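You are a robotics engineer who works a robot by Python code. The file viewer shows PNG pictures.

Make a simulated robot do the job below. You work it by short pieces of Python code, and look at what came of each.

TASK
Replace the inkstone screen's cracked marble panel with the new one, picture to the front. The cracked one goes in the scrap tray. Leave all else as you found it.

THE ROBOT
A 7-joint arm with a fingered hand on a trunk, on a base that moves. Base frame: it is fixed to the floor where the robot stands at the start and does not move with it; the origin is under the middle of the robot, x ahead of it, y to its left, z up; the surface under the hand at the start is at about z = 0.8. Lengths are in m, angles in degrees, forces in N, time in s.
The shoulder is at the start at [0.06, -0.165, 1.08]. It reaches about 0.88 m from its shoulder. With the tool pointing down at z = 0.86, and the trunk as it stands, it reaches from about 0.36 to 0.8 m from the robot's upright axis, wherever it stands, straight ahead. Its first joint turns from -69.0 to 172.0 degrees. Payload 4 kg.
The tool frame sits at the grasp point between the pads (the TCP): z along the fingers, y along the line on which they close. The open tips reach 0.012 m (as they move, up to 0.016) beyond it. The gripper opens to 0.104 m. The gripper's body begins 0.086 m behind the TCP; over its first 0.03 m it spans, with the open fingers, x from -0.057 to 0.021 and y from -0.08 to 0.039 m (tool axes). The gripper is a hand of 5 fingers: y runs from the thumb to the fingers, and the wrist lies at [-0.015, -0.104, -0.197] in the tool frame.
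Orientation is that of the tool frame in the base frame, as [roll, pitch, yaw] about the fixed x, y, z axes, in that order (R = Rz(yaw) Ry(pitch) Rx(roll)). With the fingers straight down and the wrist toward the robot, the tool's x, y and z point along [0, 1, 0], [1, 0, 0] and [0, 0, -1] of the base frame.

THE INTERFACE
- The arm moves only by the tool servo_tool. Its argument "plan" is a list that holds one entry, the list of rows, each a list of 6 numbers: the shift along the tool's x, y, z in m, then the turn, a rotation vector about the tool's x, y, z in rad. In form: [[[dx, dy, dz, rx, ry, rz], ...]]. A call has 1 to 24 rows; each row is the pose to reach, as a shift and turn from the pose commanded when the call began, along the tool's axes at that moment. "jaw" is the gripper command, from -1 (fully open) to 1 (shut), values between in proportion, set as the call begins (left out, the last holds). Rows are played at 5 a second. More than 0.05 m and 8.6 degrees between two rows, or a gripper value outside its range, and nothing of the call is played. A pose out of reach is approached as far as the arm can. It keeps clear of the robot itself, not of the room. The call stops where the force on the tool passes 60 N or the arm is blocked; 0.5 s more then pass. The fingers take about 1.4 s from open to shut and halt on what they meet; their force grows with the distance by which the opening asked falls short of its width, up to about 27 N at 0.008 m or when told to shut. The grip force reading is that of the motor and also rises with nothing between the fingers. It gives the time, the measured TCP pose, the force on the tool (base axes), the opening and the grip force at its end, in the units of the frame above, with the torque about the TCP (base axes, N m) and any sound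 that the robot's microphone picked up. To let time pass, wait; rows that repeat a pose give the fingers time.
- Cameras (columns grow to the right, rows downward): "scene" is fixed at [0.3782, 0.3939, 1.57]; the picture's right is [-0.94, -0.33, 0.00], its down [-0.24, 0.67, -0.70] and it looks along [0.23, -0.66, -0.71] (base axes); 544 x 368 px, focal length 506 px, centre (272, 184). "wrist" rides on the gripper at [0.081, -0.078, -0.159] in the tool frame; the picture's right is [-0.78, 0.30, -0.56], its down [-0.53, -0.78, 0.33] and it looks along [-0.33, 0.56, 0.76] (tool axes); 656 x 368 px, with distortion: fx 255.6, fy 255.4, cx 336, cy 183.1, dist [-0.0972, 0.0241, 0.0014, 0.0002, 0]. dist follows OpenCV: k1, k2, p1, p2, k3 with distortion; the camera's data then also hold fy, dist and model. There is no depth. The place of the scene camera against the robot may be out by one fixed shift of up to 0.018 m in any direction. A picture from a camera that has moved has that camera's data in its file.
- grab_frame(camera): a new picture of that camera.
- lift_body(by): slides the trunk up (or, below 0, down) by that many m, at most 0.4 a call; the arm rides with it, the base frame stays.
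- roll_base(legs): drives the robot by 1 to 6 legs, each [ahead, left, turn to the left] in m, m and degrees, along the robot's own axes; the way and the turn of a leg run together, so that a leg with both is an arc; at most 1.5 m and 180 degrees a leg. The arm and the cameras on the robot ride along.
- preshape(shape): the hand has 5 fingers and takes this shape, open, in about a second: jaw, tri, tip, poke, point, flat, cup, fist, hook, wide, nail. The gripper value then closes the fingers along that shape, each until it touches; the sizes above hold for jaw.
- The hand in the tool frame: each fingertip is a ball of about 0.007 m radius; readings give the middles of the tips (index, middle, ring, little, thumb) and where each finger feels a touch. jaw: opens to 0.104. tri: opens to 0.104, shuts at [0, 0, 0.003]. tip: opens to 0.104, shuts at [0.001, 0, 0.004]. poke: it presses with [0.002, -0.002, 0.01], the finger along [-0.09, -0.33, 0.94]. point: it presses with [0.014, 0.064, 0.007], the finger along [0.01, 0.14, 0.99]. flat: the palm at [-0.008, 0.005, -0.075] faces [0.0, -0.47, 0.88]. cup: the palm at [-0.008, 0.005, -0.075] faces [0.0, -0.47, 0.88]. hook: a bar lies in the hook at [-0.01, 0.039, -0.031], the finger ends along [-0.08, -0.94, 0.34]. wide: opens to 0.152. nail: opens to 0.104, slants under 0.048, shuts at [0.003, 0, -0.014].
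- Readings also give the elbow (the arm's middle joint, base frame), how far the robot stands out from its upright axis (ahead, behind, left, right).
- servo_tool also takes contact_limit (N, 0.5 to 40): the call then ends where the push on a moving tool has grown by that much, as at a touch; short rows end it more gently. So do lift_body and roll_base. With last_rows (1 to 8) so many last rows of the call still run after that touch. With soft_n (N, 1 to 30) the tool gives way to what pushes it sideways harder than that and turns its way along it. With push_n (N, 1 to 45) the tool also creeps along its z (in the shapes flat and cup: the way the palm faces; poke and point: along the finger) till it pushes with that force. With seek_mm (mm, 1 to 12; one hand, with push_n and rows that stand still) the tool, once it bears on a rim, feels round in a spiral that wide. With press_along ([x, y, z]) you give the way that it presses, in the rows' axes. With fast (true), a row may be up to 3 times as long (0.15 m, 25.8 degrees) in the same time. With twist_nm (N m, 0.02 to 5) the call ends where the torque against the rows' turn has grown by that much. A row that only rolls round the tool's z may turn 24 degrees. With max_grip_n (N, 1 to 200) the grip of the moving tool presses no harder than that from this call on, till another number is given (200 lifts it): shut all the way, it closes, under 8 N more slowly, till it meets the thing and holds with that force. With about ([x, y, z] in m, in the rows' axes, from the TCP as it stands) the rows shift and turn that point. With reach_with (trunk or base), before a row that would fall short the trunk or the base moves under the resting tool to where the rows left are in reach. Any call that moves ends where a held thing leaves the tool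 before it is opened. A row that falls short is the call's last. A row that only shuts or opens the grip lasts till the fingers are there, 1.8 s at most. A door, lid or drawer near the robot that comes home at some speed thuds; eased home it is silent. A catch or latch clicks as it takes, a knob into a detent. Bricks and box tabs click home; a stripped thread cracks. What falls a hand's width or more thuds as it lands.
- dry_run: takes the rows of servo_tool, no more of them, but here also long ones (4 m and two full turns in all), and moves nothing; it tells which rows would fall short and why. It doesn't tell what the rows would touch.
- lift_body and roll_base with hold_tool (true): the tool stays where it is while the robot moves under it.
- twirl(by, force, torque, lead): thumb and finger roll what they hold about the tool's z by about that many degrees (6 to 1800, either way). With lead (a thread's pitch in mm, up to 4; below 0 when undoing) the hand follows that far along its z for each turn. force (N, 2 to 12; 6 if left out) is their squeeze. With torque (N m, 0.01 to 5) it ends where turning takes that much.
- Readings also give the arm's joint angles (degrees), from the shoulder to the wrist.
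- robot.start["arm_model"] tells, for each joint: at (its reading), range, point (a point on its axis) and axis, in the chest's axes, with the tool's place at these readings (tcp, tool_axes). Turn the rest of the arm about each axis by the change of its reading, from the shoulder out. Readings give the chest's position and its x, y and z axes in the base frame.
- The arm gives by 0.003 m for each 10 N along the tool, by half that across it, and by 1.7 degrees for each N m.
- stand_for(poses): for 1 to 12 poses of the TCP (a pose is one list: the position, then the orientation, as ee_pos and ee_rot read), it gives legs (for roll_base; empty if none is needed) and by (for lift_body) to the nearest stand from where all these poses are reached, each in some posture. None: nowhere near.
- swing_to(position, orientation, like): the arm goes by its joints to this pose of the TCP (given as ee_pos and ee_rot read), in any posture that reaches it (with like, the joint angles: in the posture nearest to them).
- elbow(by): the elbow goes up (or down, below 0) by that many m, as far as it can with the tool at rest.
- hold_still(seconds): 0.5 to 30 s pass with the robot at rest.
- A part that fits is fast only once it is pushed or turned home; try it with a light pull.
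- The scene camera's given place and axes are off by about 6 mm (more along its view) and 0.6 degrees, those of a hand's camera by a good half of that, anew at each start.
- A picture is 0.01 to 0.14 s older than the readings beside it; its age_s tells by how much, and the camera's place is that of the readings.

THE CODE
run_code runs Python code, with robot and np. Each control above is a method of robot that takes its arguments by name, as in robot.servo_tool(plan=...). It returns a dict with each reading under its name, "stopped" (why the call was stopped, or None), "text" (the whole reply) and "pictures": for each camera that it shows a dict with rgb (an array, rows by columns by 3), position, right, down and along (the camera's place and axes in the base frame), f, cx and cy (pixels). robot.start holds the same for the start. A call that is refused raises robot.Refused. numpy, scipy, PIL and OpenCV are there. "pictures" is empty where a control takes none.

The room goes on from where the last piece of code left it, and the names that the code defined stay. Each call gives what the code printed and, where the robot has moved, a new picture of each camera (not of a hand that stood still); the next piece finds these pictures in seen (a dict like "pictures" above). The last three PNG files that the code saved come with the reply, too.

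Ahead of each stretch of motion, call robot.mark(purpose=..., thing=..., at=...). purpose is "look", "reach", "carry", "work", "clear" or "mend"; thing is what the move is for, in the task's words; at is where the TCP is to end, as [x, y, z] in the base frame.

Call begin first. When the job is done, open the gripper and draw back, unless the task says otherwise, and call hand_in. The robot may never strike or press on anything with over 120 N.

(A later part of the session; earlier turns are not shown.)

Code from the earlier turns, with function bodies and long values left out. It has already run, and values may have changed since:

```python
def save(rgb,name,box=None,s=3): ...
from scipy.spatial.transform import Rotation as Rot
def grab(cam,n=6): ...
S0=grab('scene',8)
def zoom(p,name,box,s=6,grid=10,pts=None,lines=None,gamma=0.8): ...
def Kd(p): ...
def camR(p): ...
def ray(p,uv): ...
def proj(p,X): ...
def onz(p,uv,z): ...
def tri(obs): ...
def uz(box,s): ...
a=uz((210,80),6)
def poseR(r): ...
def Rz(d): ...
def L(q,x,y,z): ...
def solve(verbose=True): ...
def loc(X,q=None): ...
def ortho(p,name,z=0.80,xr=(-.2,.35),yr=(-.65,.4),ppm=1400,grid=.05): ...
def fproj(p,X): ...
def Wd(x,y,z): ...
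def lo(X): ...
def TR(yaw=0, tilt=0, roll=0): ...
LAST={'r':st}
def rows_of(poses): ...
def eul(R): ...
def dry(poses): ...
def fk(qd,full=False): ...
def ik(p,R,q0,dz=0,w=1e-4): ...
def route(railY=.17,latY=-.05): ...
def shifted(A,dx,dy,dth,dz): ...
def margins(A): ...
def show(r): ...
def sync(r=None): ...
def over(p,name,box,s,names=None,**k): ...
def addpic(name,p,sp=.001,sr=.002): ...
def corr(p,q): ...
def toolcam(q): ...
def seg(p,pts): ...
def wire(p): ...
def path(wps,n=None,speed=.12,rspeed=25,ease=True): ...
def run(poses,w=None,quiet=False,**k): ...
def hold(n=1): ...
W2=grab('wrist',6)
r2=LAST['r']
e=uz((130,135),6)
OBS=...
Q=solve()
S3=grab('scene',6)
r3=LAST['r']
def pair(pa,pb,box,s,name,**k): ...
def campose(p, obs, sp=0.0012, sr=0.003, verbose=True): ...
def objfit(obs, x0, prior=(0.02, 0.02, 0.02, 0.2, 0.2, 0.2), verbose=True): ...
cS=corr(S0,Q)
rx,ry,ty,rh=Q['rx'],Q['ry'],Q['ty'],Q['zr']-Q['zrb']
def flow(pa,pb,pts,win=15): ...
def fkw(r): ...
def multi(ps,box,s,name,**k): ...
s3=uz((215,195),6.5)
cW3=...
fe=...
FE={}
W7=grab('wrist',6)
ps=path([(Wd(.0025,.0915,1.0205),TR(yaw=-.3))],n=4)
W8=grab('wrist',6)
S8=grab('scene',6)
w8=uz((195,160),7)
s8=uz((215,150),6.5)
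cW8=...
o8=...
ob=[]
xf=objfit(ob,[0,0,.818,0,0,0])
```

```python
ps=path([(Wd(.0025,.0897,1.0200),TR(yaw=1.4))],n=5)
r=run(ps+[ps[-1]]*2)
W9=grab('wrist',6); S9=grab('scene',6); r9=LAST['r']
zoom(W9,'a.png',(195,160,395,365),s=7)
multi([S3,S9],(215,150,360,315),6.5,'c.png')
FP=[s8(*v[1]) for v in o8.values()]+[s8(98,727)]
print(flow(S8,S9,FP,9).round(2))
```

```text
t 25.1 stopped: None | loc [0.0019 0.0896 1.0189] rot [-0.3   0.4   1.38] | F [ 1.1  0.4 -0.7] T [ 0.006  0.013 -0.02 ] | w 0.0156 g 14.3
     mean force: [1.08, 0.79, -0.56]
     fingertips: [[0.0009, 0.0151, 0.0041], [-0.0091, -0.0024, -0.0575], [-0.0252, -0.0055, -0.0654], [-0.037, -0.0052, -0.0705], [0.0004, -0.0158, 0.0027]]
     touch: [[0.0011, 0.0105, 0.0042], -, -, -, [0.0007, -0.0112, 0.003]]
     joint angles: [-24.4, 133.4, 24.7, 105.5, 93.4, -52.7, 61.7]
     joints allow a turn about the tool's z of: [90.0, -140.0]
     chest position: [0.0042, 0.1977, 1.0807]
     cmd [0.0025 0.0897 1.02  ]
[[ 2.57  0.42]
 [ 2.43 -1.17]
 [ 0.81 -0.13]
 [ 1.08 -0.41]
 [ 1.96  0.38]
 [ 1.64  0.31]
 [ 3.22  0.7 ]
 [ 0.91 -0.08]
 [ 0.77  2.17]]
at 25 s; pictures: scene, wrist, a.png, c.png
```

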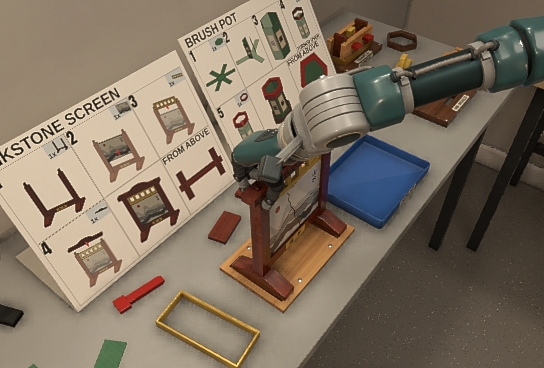

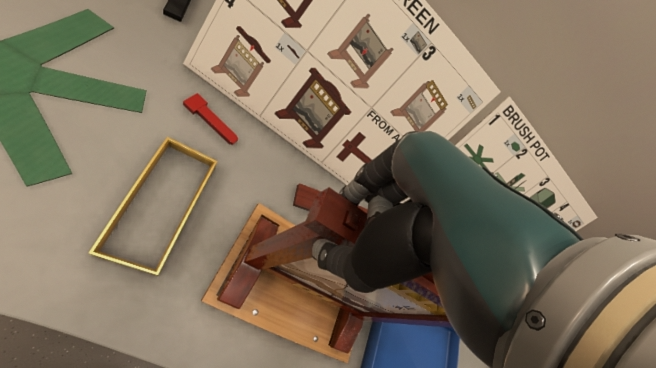

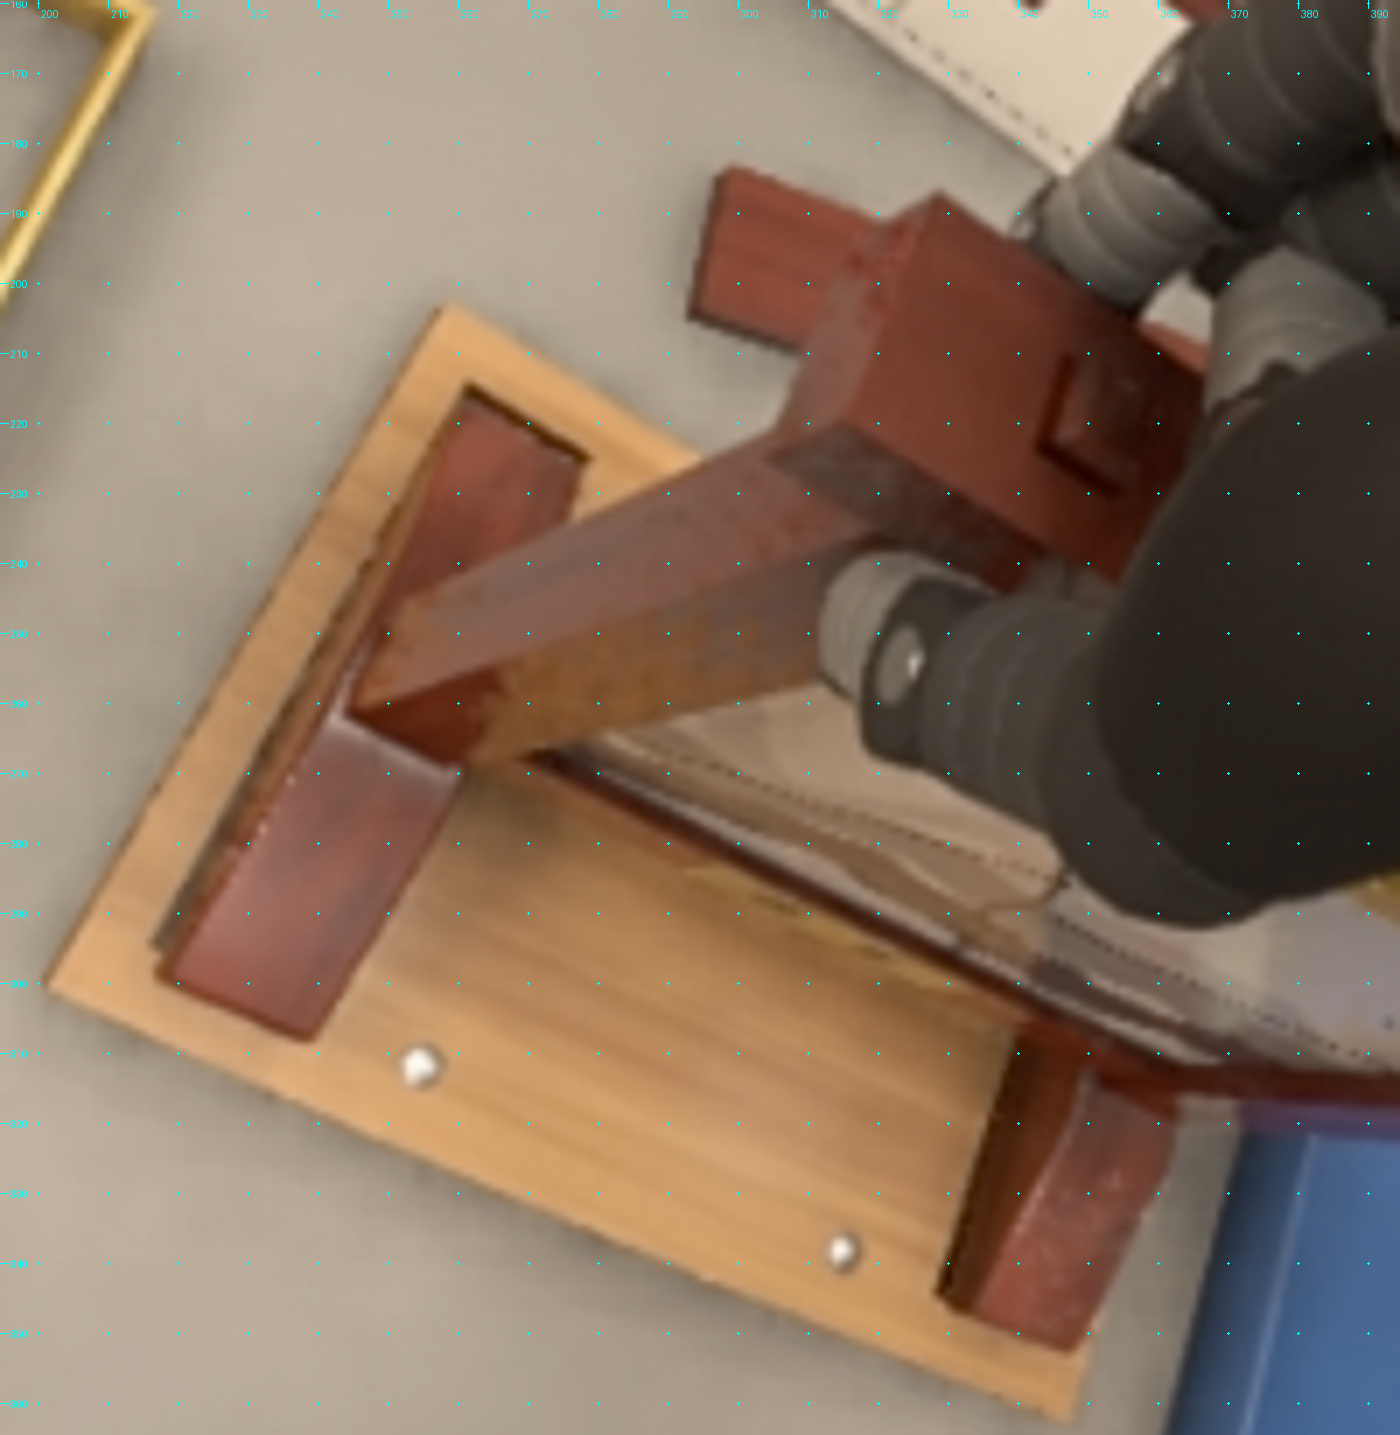

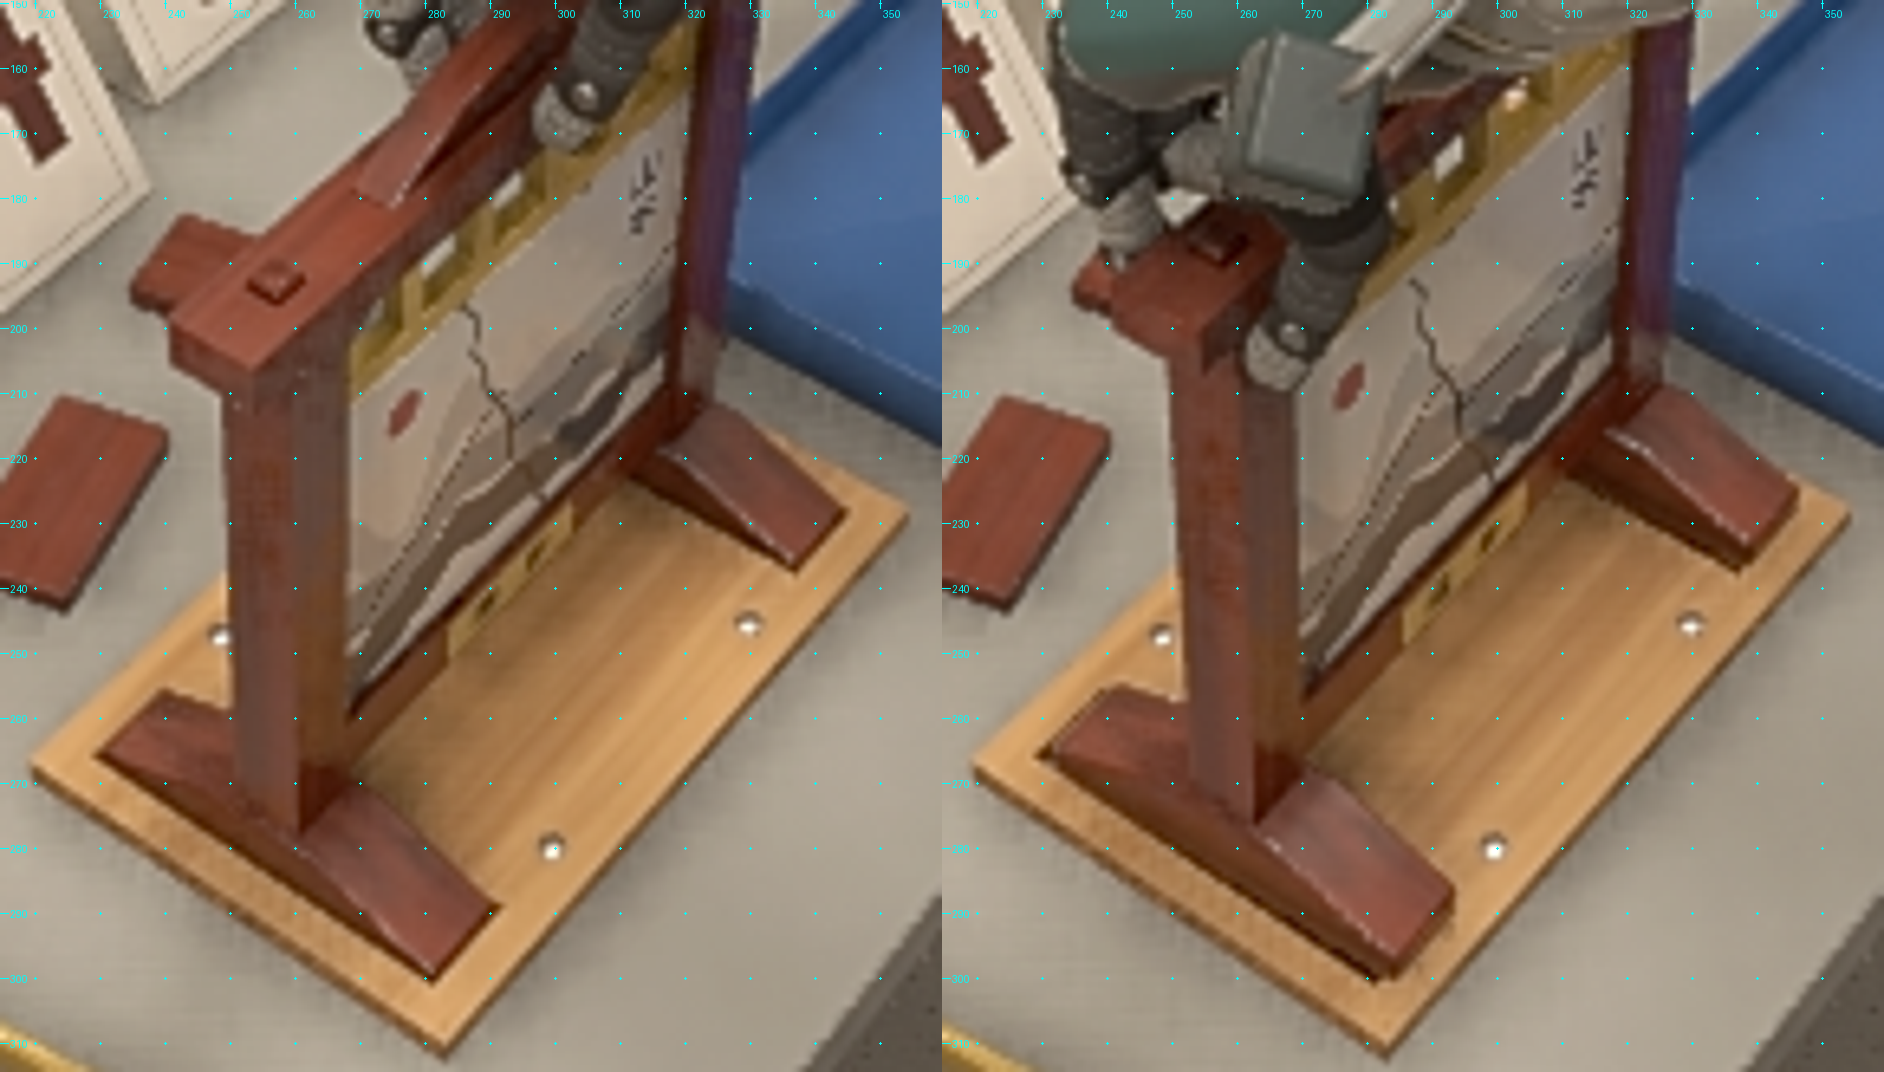

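```python
cW9=campose(W9,[('screwL',w8(420,1066)),('screwR',w8(843,1251)),('boardFL',w8(45,986)),('boardFR',w8(1073,1425)),('boardBL',w8(448,302))])
o9={'tLo':((168,978),(453,953)),'tLi':((311,1040),(513,886)),'tRi':((968,1312),(808,547)),'tRo':((1074,1352),(858,490)),'c1':(None,(499,590)),'c2':(None,(546,541)),'pL':((343,712),(314,822)),'sun':(None,(406,386))}
ob=[]
for k,(A_,B_) in o9.items():
    X=L(Q,*FE[k]); m0=FE[k]-[0,0,.81]
    if A_: ob.append((cW9,m0,np.array(w8(*A_)),.5))
    ob.append((cS,m0,np.array(s8(*B_))+proj(cS,X)[0]-s3(*fe[k][2]),.4))
ob.append((cS,loc(onz(cS,s3(163,398),.812))-[0,0,.81],s8(172,686),.5))
ob+=[(cW9,(rx,ry,Q['zr']-.81),w8(940,192),.7),(cW9,(-rx,ry,Q['zr']-.81),w8(841,421),.7)]
xf=objfit(ob,[0,0,.818,0,0,0])
for nm,m in dict(LF=(-.058,.09,0),LB=(.058,.09,0),RF=(-.058,-.09,0),RB=(.058,-.09,0),tenL=(0,.0936,.224),tenR=(0,-.0936,.224)).items():
    print(nm,(xf[:3]-[0,0,.81]+Rot.from_rotvec(xf[3:]).as_matrix()@m-m).round(4))
zoom(W9,'a.png',(210,205,290,315),s=12,grid=0,gamma=.6)
```

```text
cam shift [-0.001  -0.0008 -0.001   0.0009  0.0014  0.0003] res [ 0.3  0.2  0.2  0.4  0.2  0.  -0.6 -0.5 -0.1 -0. ]
pos [-0.0043  0.0001  0.8192] ± [0.0002 0.0004 0.0007] rot [0.36 1.69 0.86] ± [0.09 0.14 0.13] 
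 res [-0.5 -0.4  0.   2.6 -0.6 -1.  -1.5  1.9  2.3  0.9  0.3 -0.6 -0.1 -0.4 -1.3  0.5 -0.5 -0.   0.  -0.5  1.2  1.   1.2 -0.5  0.8 -0.2  0.7 -0.3 -0.4
 -0.4  0.9 -0.1]
LF [-0.0056 -0.0008  0.0115]
LB [-0.0056  0.0009  0.008 ]
RF [-0.0029 -0.0008  0.0103]
RB [-0.003   0.0009  0.0069]
tenL [ 0.001  -0.0013  0.0097]
tenR [ 0.0038 -0.0013  0.0085]
at 25 s; pictures: a.png
```

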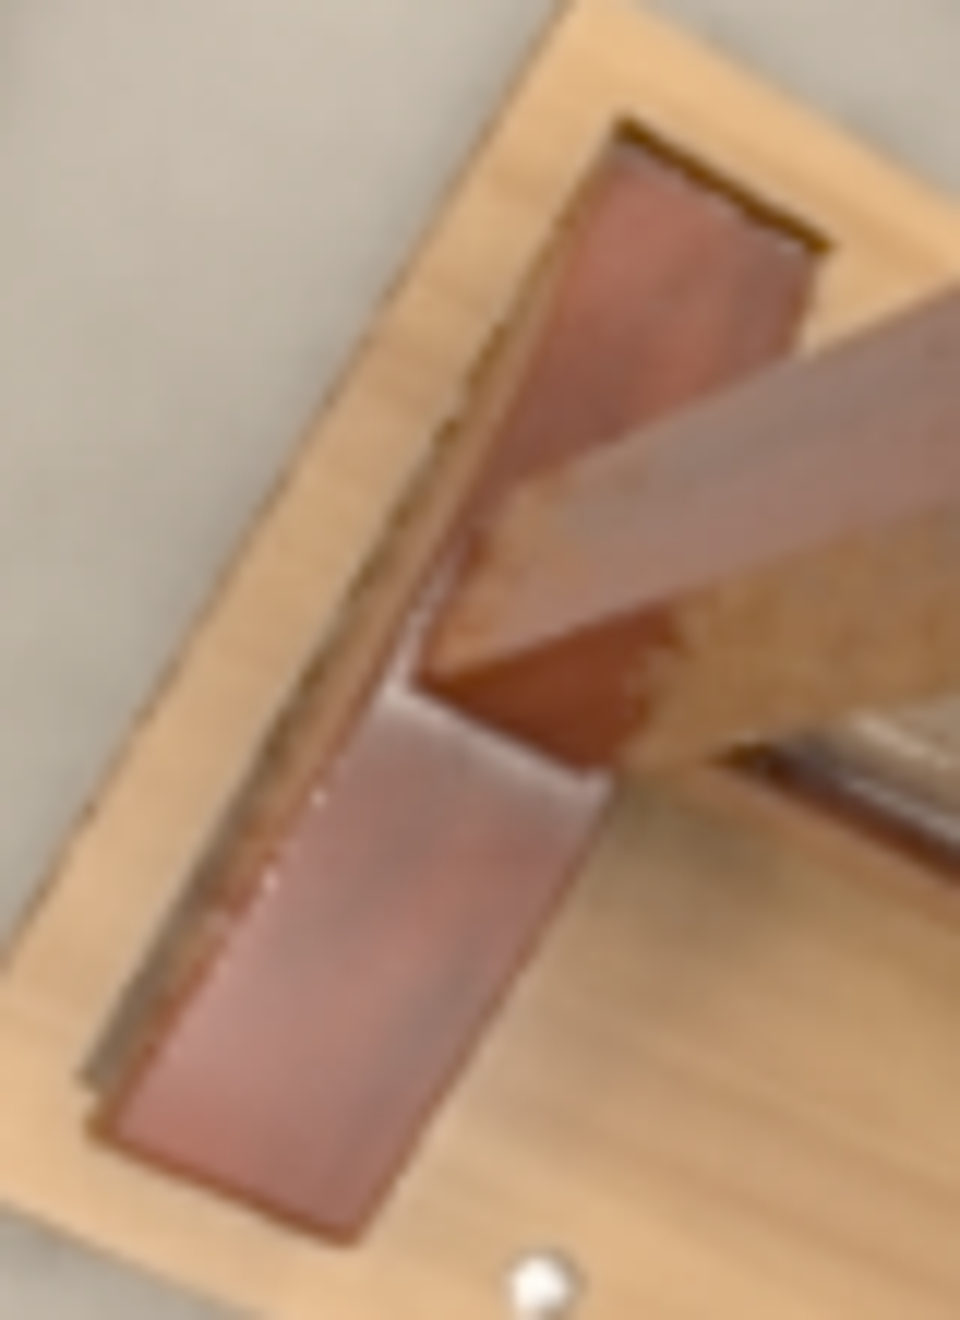

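```python
ps=path([(Wd(.010,.0907,1.018),TR(yaw=.2))],n=5)
r=run(ps,quiet=True)
r=run(hold(2),w=.07,quiet=True)
Rp=TR(tilt=6); tipoff=Rp@np.array([0,.0569,.0025])
def tipto(x,y,z): return Wd(x,y,z)-tipoff
ps=path([(Wd(.006,.09,1.062),TR()),(Wd(-.05,.08,1.07),TR()),(Wd(-.095,.05,1.01),TR(tilt=3)),(tipto(-.034,.012,.87),Rp),(tipto(-.030,.012,.843),Rp)],speed=.14)
print(robot.dry_run(plan=[rows_of(ps)])['text'].split('\n')[0])
print(np.array([lo(p) for p,R in ps]).round(3))
S10=grab('scene',4); multi([S3,S10],(215,150,360,315),6.5,'c.png')
```

```text
every row is in reach
[[ 0.01   0.091  1.034]
 [ 0.008  0.09   1.053]
 [ 0.005  0.09   1.063]
 [-0.016  0.087  1.068]
 [-0.045  0.081  1.07 ]
 [-0.066  0.073  1.063]
 [-0.085  0.061  1.04 ]
 [-0.095  0.051  1.013]
 [-0.095  0.043  0.988]
 [-0.095  0.035  0.962]
 [-0.094  0.026  0.936]
 [-0.093  0.019  0.91 ]
 [-0.092  0.015  0.887]
 [-0.091  0.012  0.868]
 [-0.089  0.012  0.852]
 [-0.087  0.012  0.84 ]]
at 30 s; pictures: scene, wrist, c.png
```

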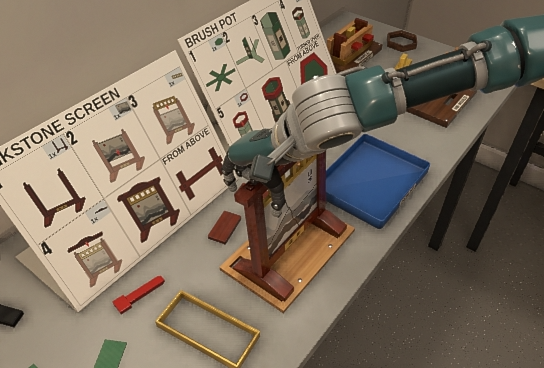

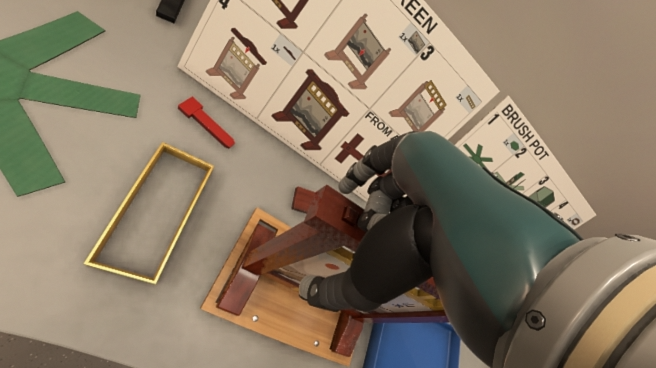

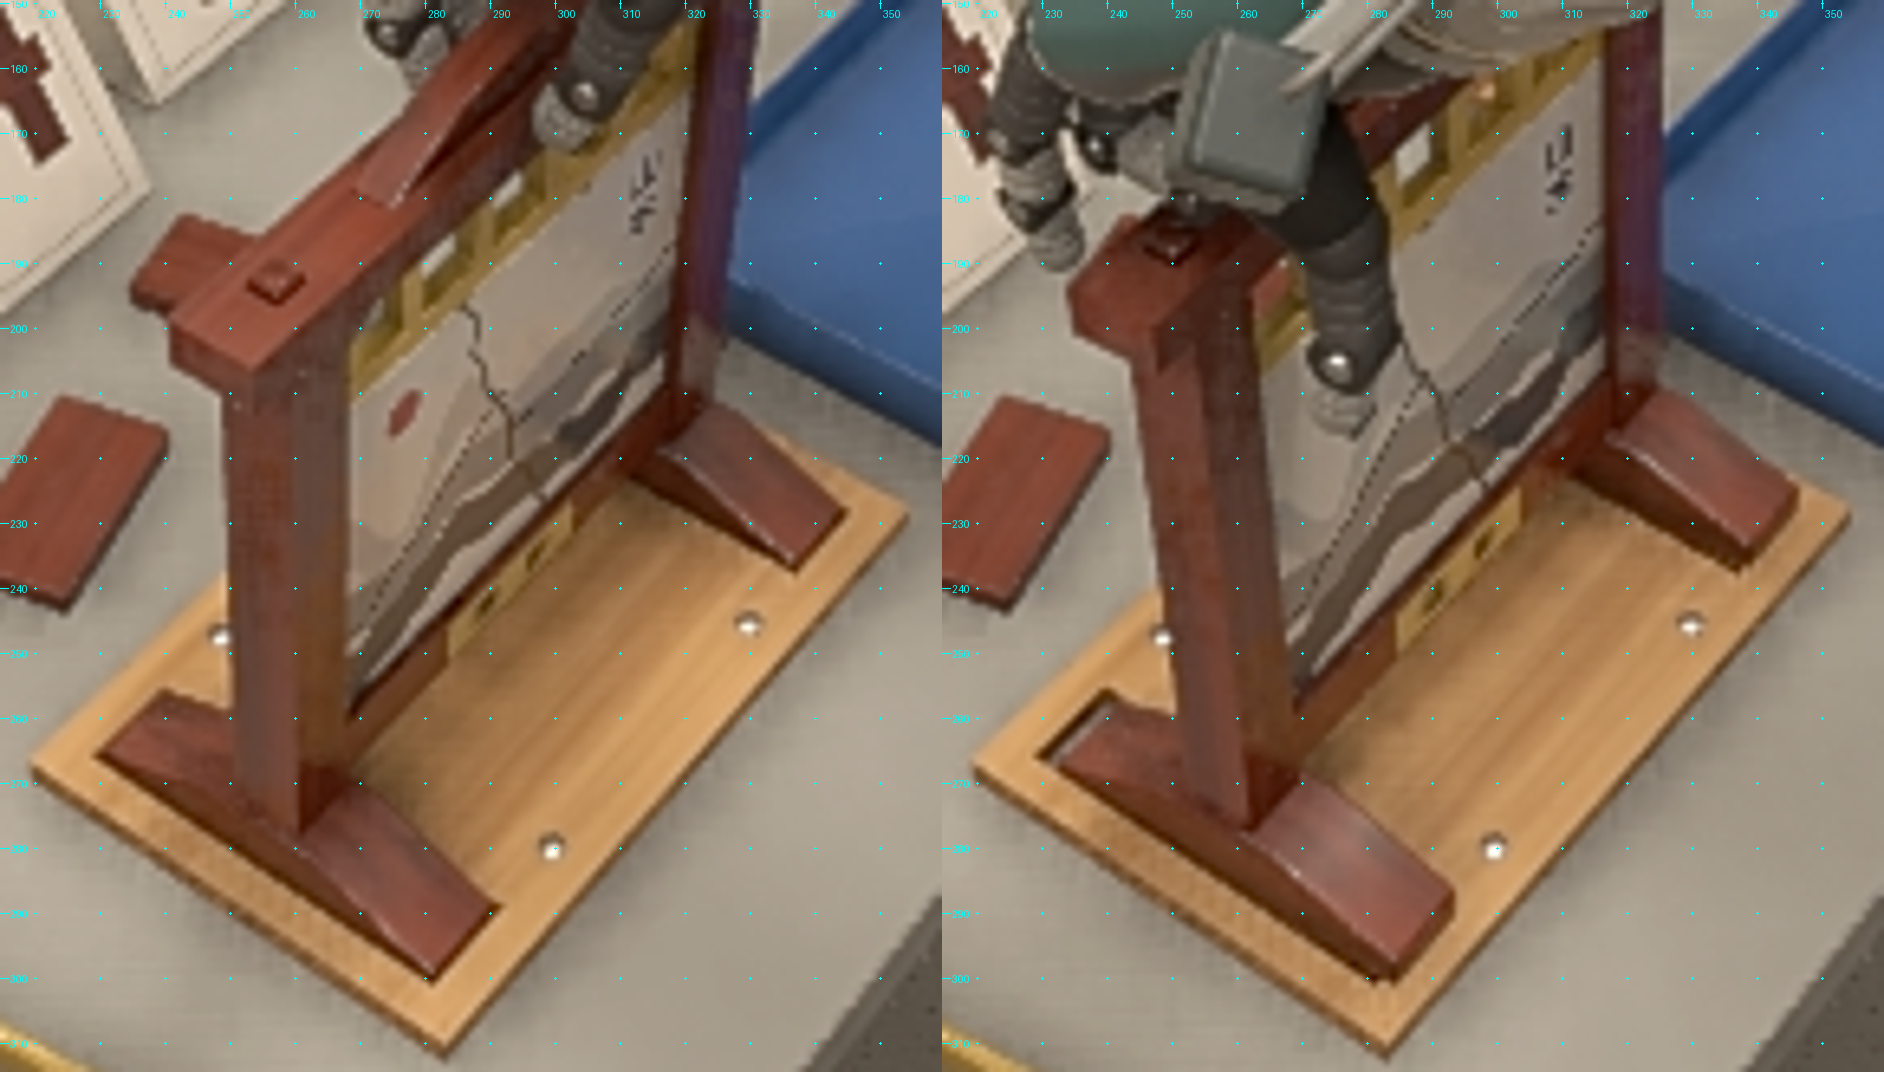

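```python
robot.mark(purpose='mend',thing="the screen's frame, back into its base",at=list(map(float,tipto(-.012,.012,.843))))
r=run(ps,w=.104)
tp=lo(poseR(r)@np.array(r['fingertips'][0])+r['ee_pos']); print('index tip',tp)
W11=grab('wrist',4); zoom(W11,'a.png',(200,60,460,300),s=5)
```

```text
t 34.0 stopped: None | loc [-0.0885  0.0132  0.8384] rot [-0.29 -5.4   0.2 ] | F [-0.5 -0.2  0. ] T [-0.038 -0.013  0.02 ] | w 0.0978 g 0.0
     fingertips: [[-0.0002, 0.058, 0.0014], [-0.0085, -0.0041, -0.0483], [-0.0244, -0.0067, -0.0558], [-0.036, -0.0098, -0.061], [-0.0002, -0.0606, 0.0007]]
     joint angles: [-16.9, 99.6, 1.2, 131.7, 41.5, -58.6, 81.7]
     joints allow a turn about the tool's z of: [100.0, -40.0]
     chest position: [0.0009, 0.1968, 1.0774]
     cmd [-0.0868  0.012   0.8395]
index tip [-0.0306  0.0132  0.8425]
at 35 s; pictures: scene, wrist, a.png
```

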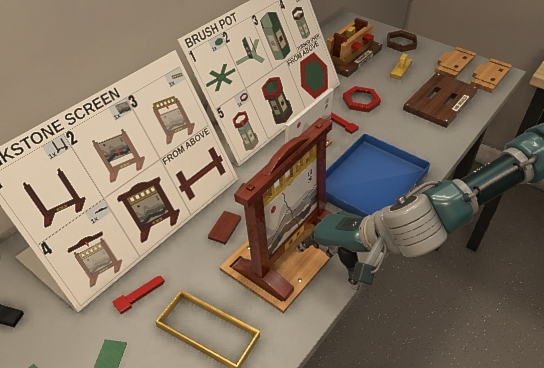

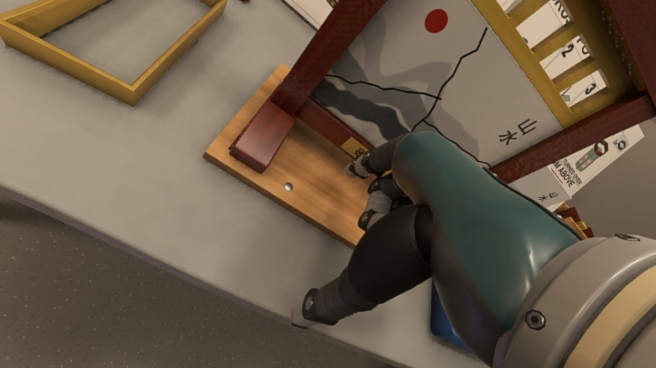

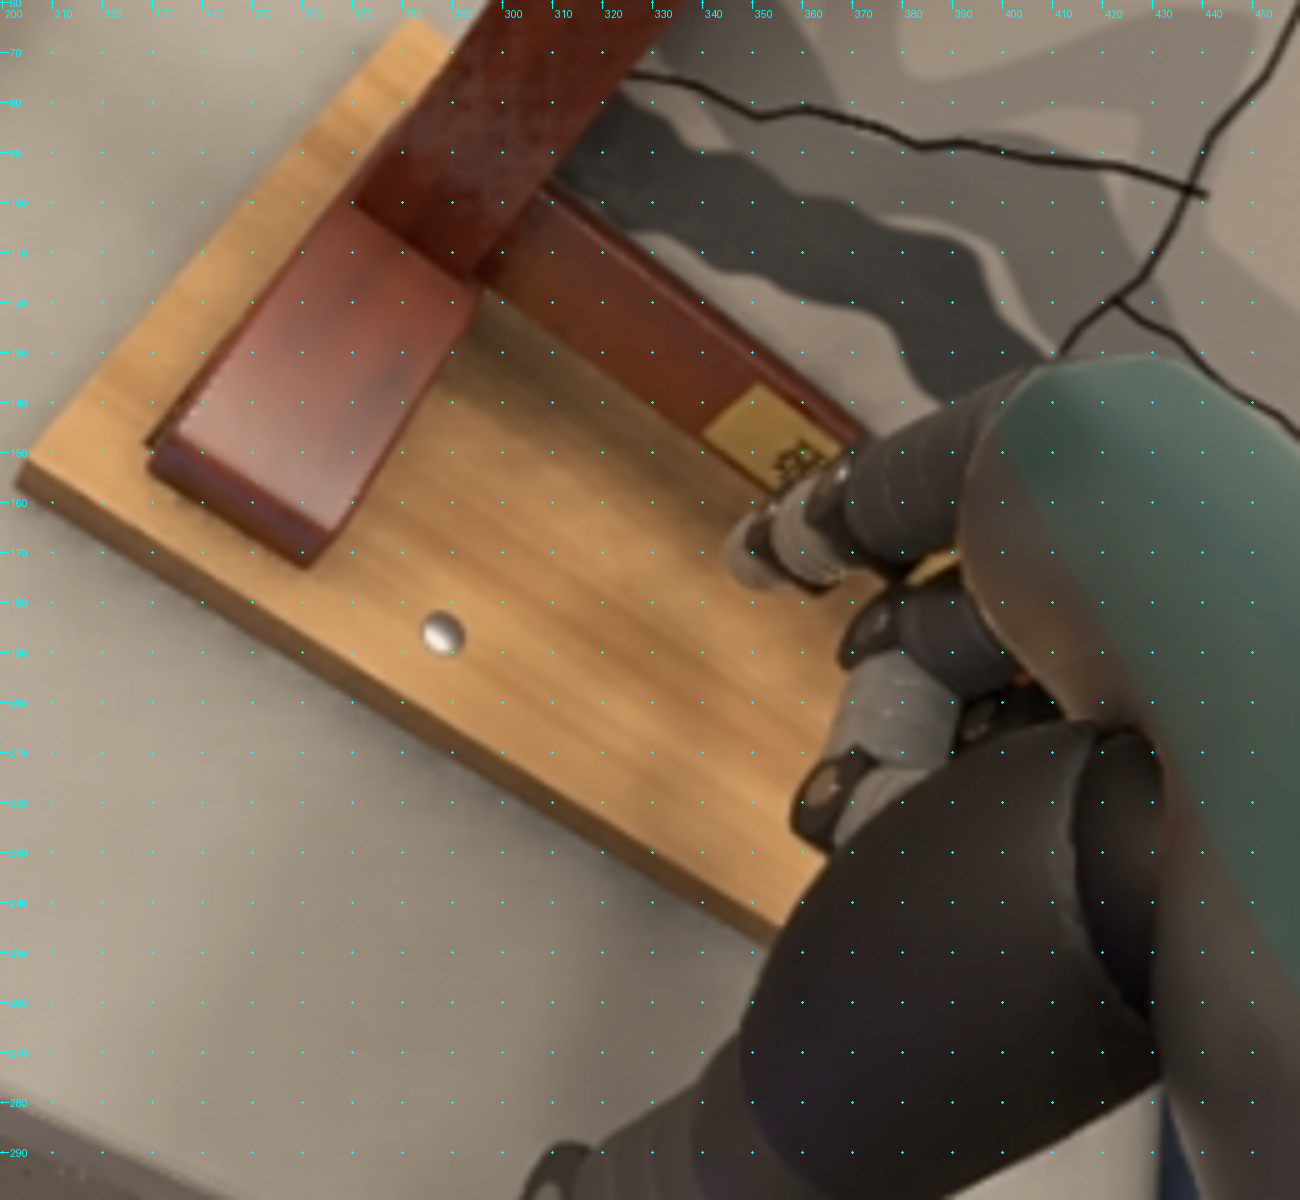

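```python
ps=[(tipto(x,.012,.844),Rp) for x in (-.025,-.020,-.016,-.0135,-.0115,-.0095,-.008,-.0068)]
r=run(ps,contact_limit=4)
tp=lo(poseR(r)@np.array(r['fingertips'][0])+r['ee_pos']); print('index tip',tp)
W12=grab('wrist',4); zoom(W12,'a.png',(180,60,440,300),s=4)
S12=grab('scene',4); multi([S3,S12],(215,110,360,315),5,'c.png')
```

```text
t 38.5 stopped: stopped in row 6: the force on the tool changed by as much as was asked; the commanded pose now lies on the row's line, as far along as the tool got | loc [-0.0704  0.0119  0.8403] rot [-0.1  -5.7   0.09] | F [-3.4  0.2 -0.7] T [ 0.054  0.029 -0.03 ] | w 0.0964 g 0.0
     fingertips: [[0.0002, 0.0567, 0.0037], [-0.0085, -0.0041, -0.0483], [-0.0244, -0.0067, -0.0558], [-0.036, -0.0098, -0.061], [-0.0002, -0.0606, 0.0007]]
     touch: [[0.0037, 0.0639, 0.0077], -, -, -, -]
     joint angles: [-23.4, 102.7, 6.8, 128.5, 42.6, -55.4, 82.9]
     joints allow a turn about the tool's z of: [120.0, -40.0]
     chest position: [0.0004, 0.1969, 1.0774]
     stopped in row 6: the force on the tool changed by as much as was asked; the commanded pose now lies on the row's line, as far along as the tool got
     cmd [-0.0704  0.0119  0.8403]
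index tip [-0.0136  0.0122  0.8422]
at 40 s; pictures: scene, wrist, a.png, c.png
```

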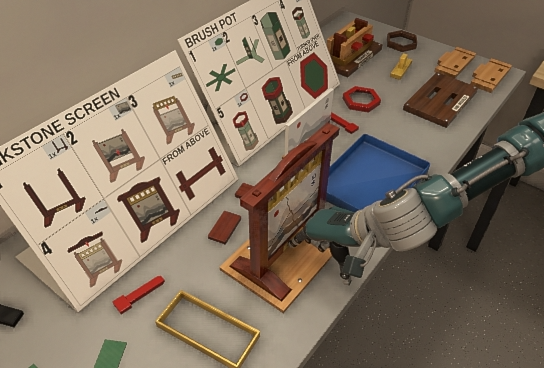

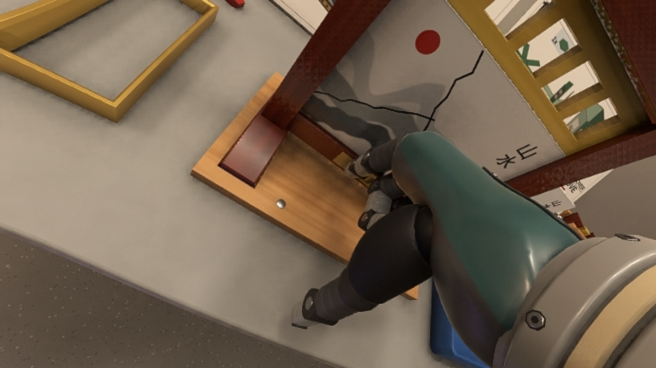

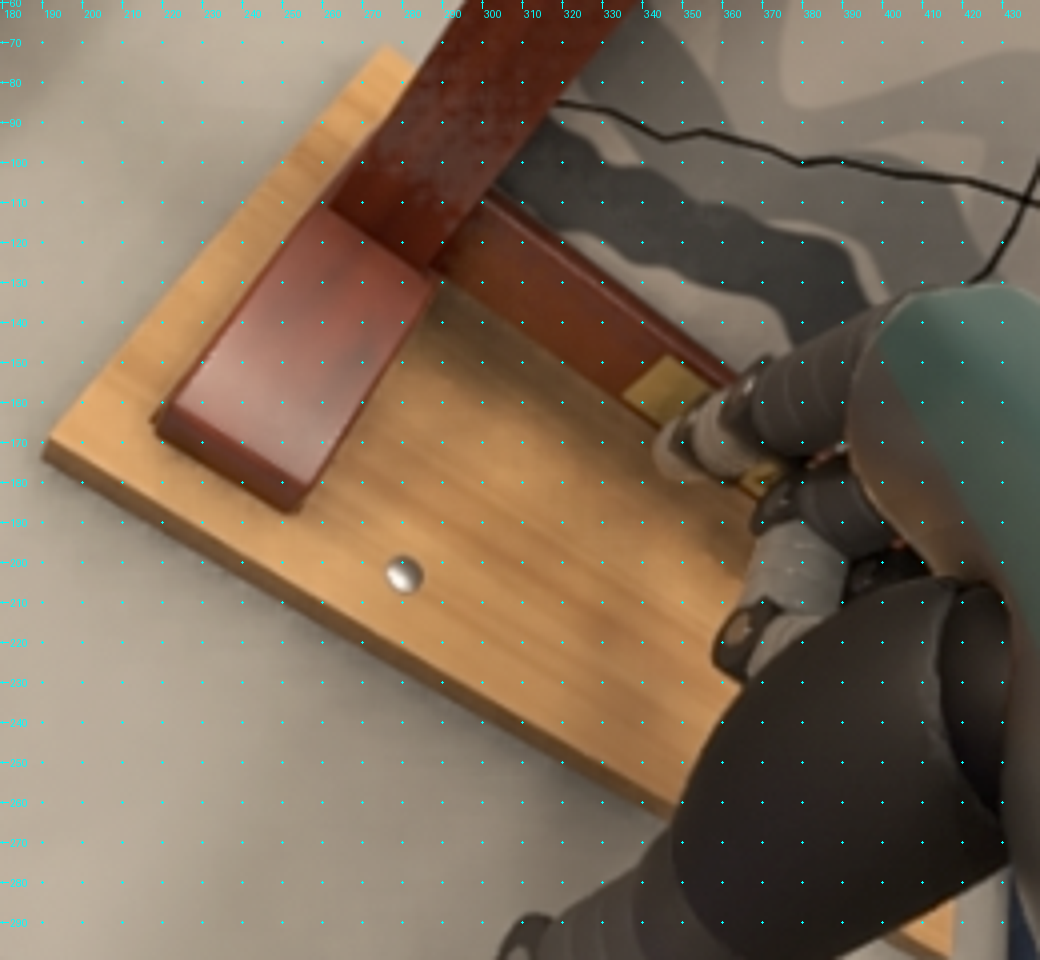

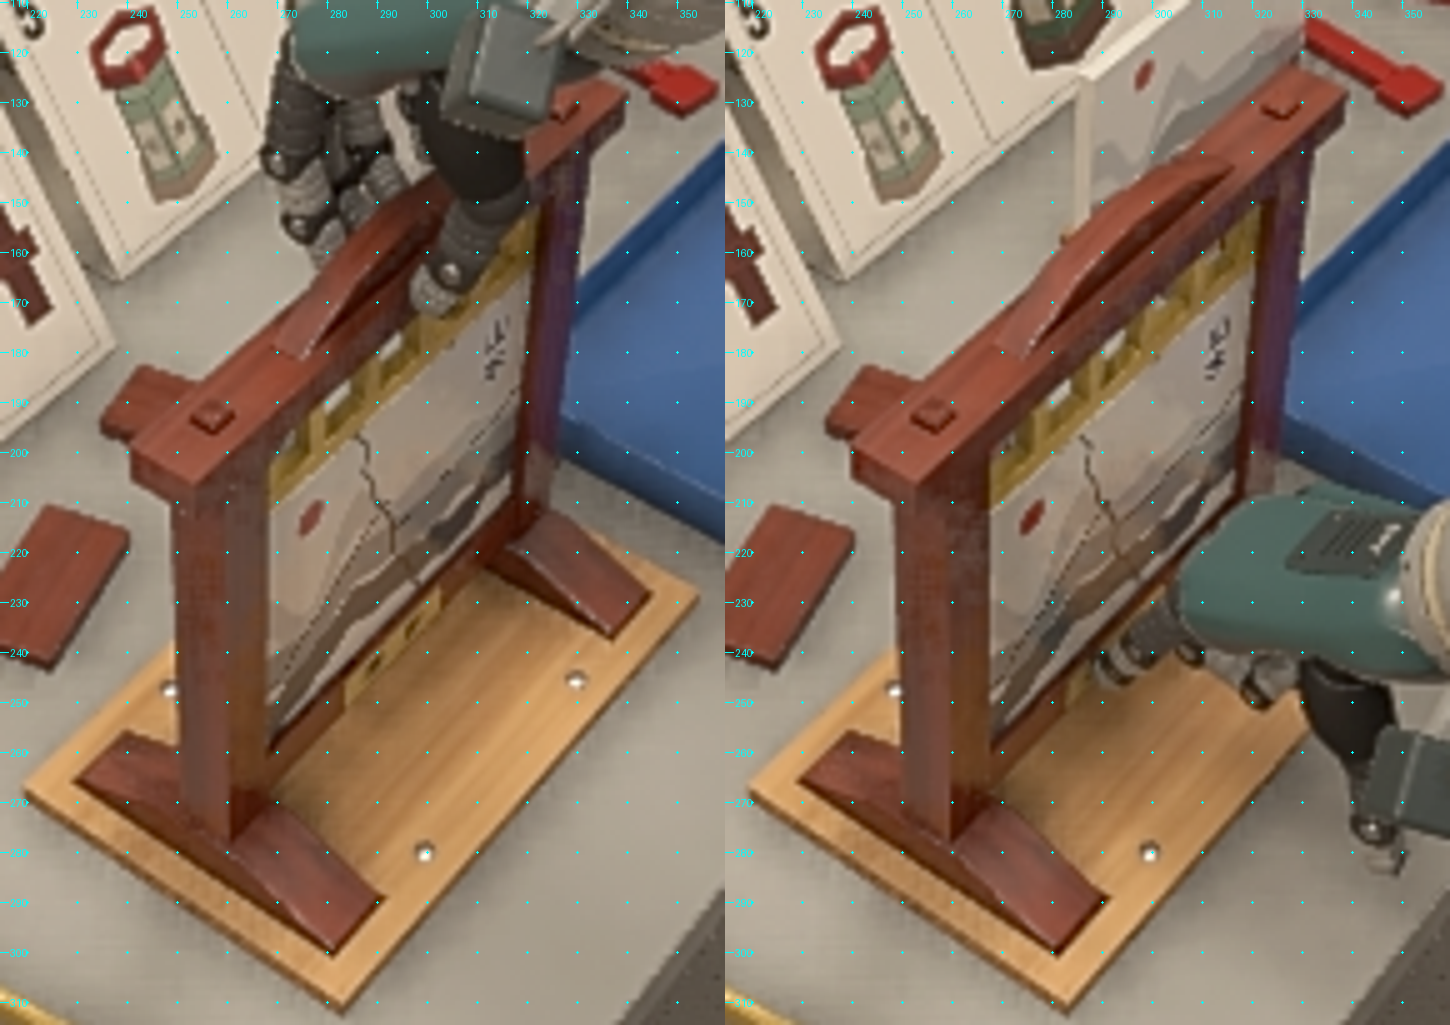

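```python
robot.mark(purpose='reach',thing="the screen's top rail",at=list(map(float,Wd(.002,.002,1.041))))
ps=path([(Wd(-.090,.012,.865),TR(tilt=4)),(Wd(-.098,.010,.96),TR()),(Wd(-.092,.006,1.05),TR()),(Wd(-.05,.003,1.082),TR()),(Wd(.002,.002,1.072),TR())],speed=.14)
r=run(ps)
r=robot.preshape(shape='tri'); show(r)
W13=grab('wrist',6); S13=grab('scene',6); r13=LAST['r']
REFP=[a(403,801),a(625,595),a(286,677),a(701,308),a(480,975),a(527,932)]
print(flow(S0,S13,REFP,9).round(2))
over(W13,'a.png',(130,135,370,345),6)
```

```text
t 44.0 stopped: None | loc [0.0024 0.0017 1.0706] rot [ 0.1   0.2  -0.02] | F [ 0.1  0.3 -0.5] T [-0.006 -0.013  0.03 ] | w 0.0913 g 0.0
     fingertips: [[-0.0001, 0.0583, 0.0012], [-0.0085, -0.0041, -0.0483], [-0.0244, -0.0067, -0.0558], [-0.036, -0.0098, -0.061], [-0.0002, -0.0606, 0.0007]]
     joint angles: [-12.2, 124.5, 20.1, 100.3, 98.5, -60.6, 45.4]
     joints allow a turn about the tool's z of: [110.0, -130.0]
     chest position: [0.0013, 0.1968, 1.0774]
     cmd [0.002 0.002 1.072]
t 45.0 stopped: None | loc [0.0024 0.0017 1.0706] rot [ 0.1   0.2  -0.02] | F [-0.8 -0.1  0.5] T [-0.013  0.038  0.02 ] | w 0.094 g 0.2
     fingertips: [[0.0089, 0.0586, 0.0032], [-0.009, 0.0541, 0.0038], [-0.0244, -0.0067, -0.0558], [-0.036, -0.0098, -0.061], [-0.0002, -0.0606, 0.0007]]
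     joint angles: [-12.2, 124.5, 20.1, 100.3, 98.5, -60.6, 45.4]
     chest position: [0.0013, 0.1968, 1.0774]
[[ -0.6   -0.18]
 [ -1.3    0.15]
 [ -0.71  -0.35]
 [-59.39 -27.38]
 [ -0.53  -0.19]
 [ -0.64  -0.13]]
at 47 s; pictures: scene, wrist, a.png
```

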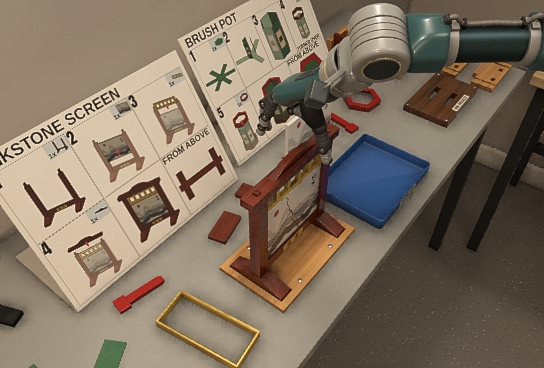

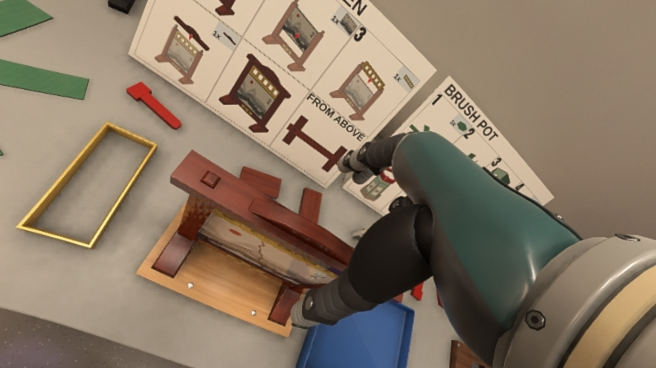

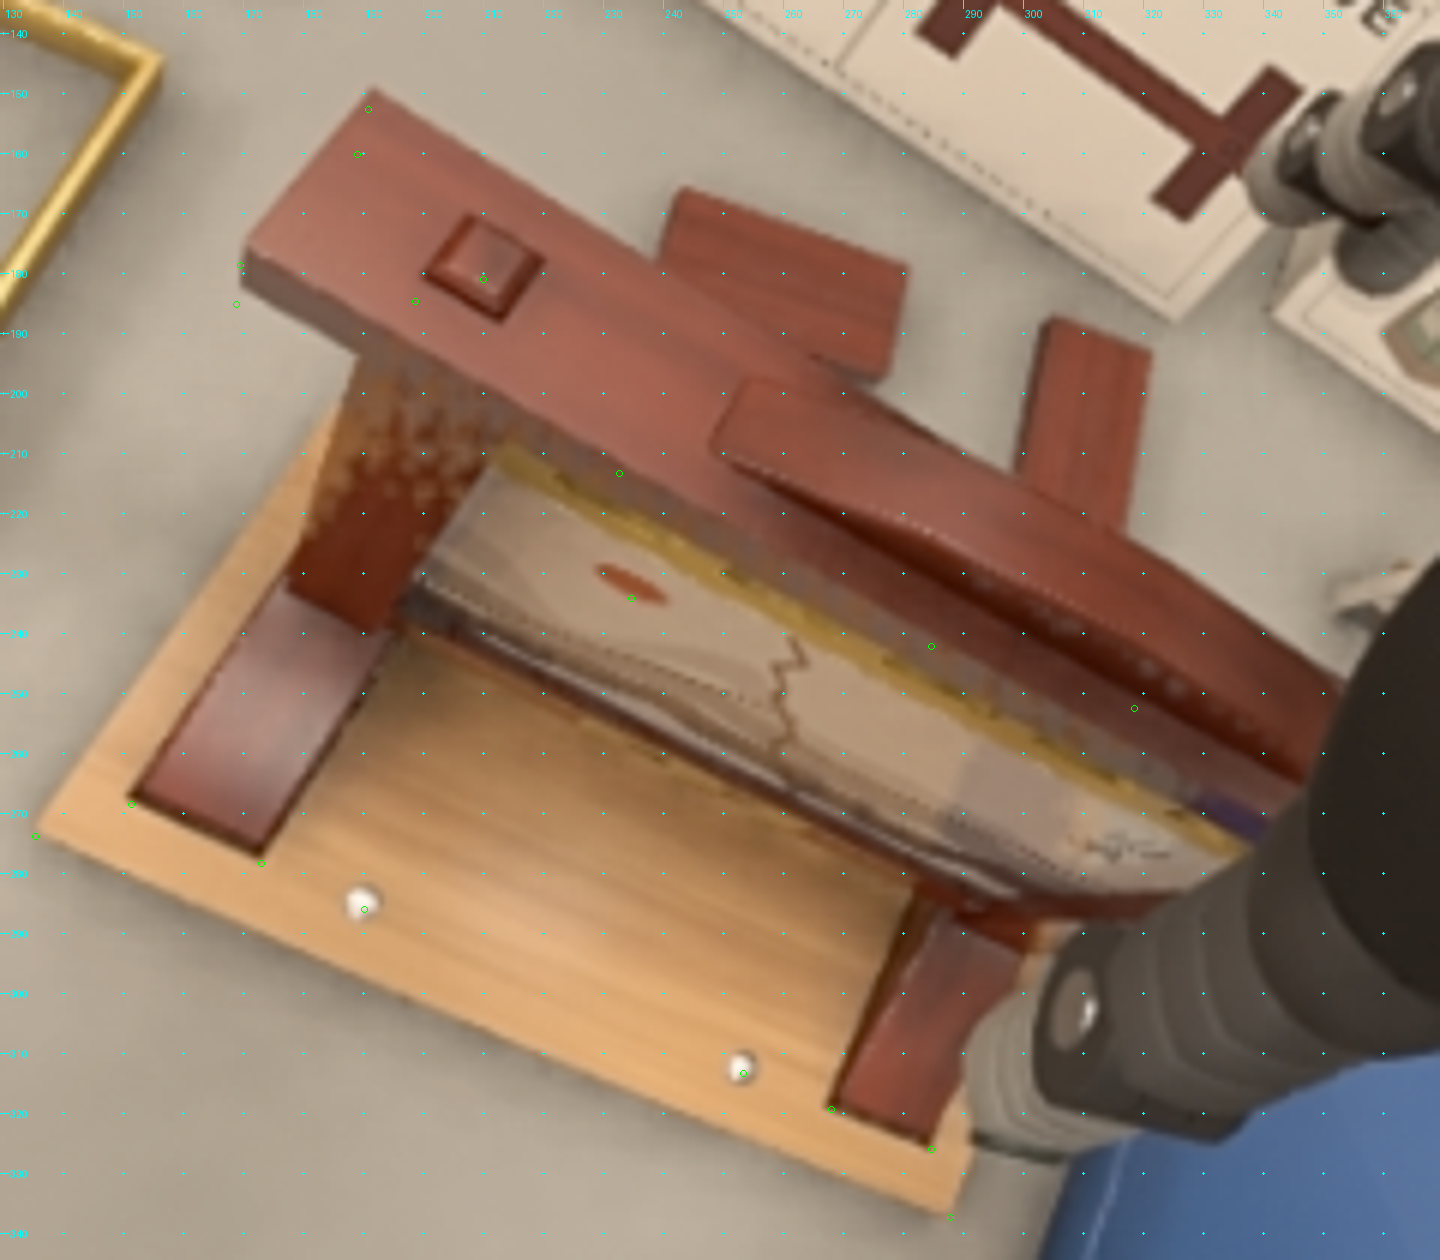

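```python
TC=toolcam(Q)
def toolpose(c):
    Rt=camR(c)@camR(TC).T; return np.array(c['position'])-Rt@TC['position'],Rt
def intool(c,X):
    p,R=toolpose(c); return R.T@(np.array(X)-p)
cW2=campose(W2,[(o[1],o[2]) for o in OBS if o[0]=='W2'],verbose=False)
for nm,c_,rr in (('W2',cW2,r2),('W3',cW3,r3)):
    p,R=toolpose(c_); print(nm,'tool by vision',lo(p),Rot.from_matrix(TR().T@R).as_rotvec(degrees=True).round(2),'reading',lo(rr['ee_pos']),'rail top centre in tool',intool(c_,L(Q,0,0,Q['zr'])))
cW13=campose(W13,[('screwL',e(363,903)),('screwR',e(741,1067)),('boardFL',e(33,828)),('boardFR',e(952,1216))],verbose=True)
xr=objfit([(cW13,(rx,ry,0),e(373,87),.4),(cW13,(-rx,ry,0),e(245,245),.4),(cW13,(-rx,ry,-rh),e(240,285),.5),(cW13,(0,ty,.0028),e(485,262),.5),(cW13,(Q['sunx'],Q['suny'],Q['sunz']-Q['zr']),e(631,584),.4)],[0,0,Q['zr'],0,0,0],prior=(.002,.002,.0002,.001,.001,.005))
p,R=toolpose(cW13); print('tool by vision',lo(p),'reading',lo(r13['ee_pos']),'rail in tool',intool(cW13,L(Q,*xr[:3])))
```

```text
W2 tool by vision [-0.0017  0.0026  1.068 ] [ 0.09 -0.04 -0.03] reading [-0.0013  0.0026  1.0691] rail top centre in tool [-0.0022  0.001   0.0368]
W3 tool by vision [-0.0015  0.0034  1.03  ] [ 0.07 -0.19 -0.14] reading [-0.0003  0.0033  1.0311] rail top centre in tool [-0.003   0.0007 -0.0012]
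cam shift [-0.0007 -0.0005 -0.0009 -0.0003  0.0015  0.0012] res [ 0.   0.1  0.3  0.2  0.1  0.2 -0.5 -0.4]
pos [0.001  0.0002 1.0312] ± [0.0004 0.0001 0.0002] rot [ 0.01  0.   -0.11] ± [0.06 0.06 0.22] 
 res [-0.3  1.2 -0.5 -0.5 -0.2 -0.3  0.5 -0.6  0.9  0.1]
tool by vision [0.0008 0.0025 1.0699] reading [0.0024 0.0017 1.0706] rail in tool [-0.0019 -0.0004  0.0386]
at 47 s; pictures: none, as the robot has not moved
```

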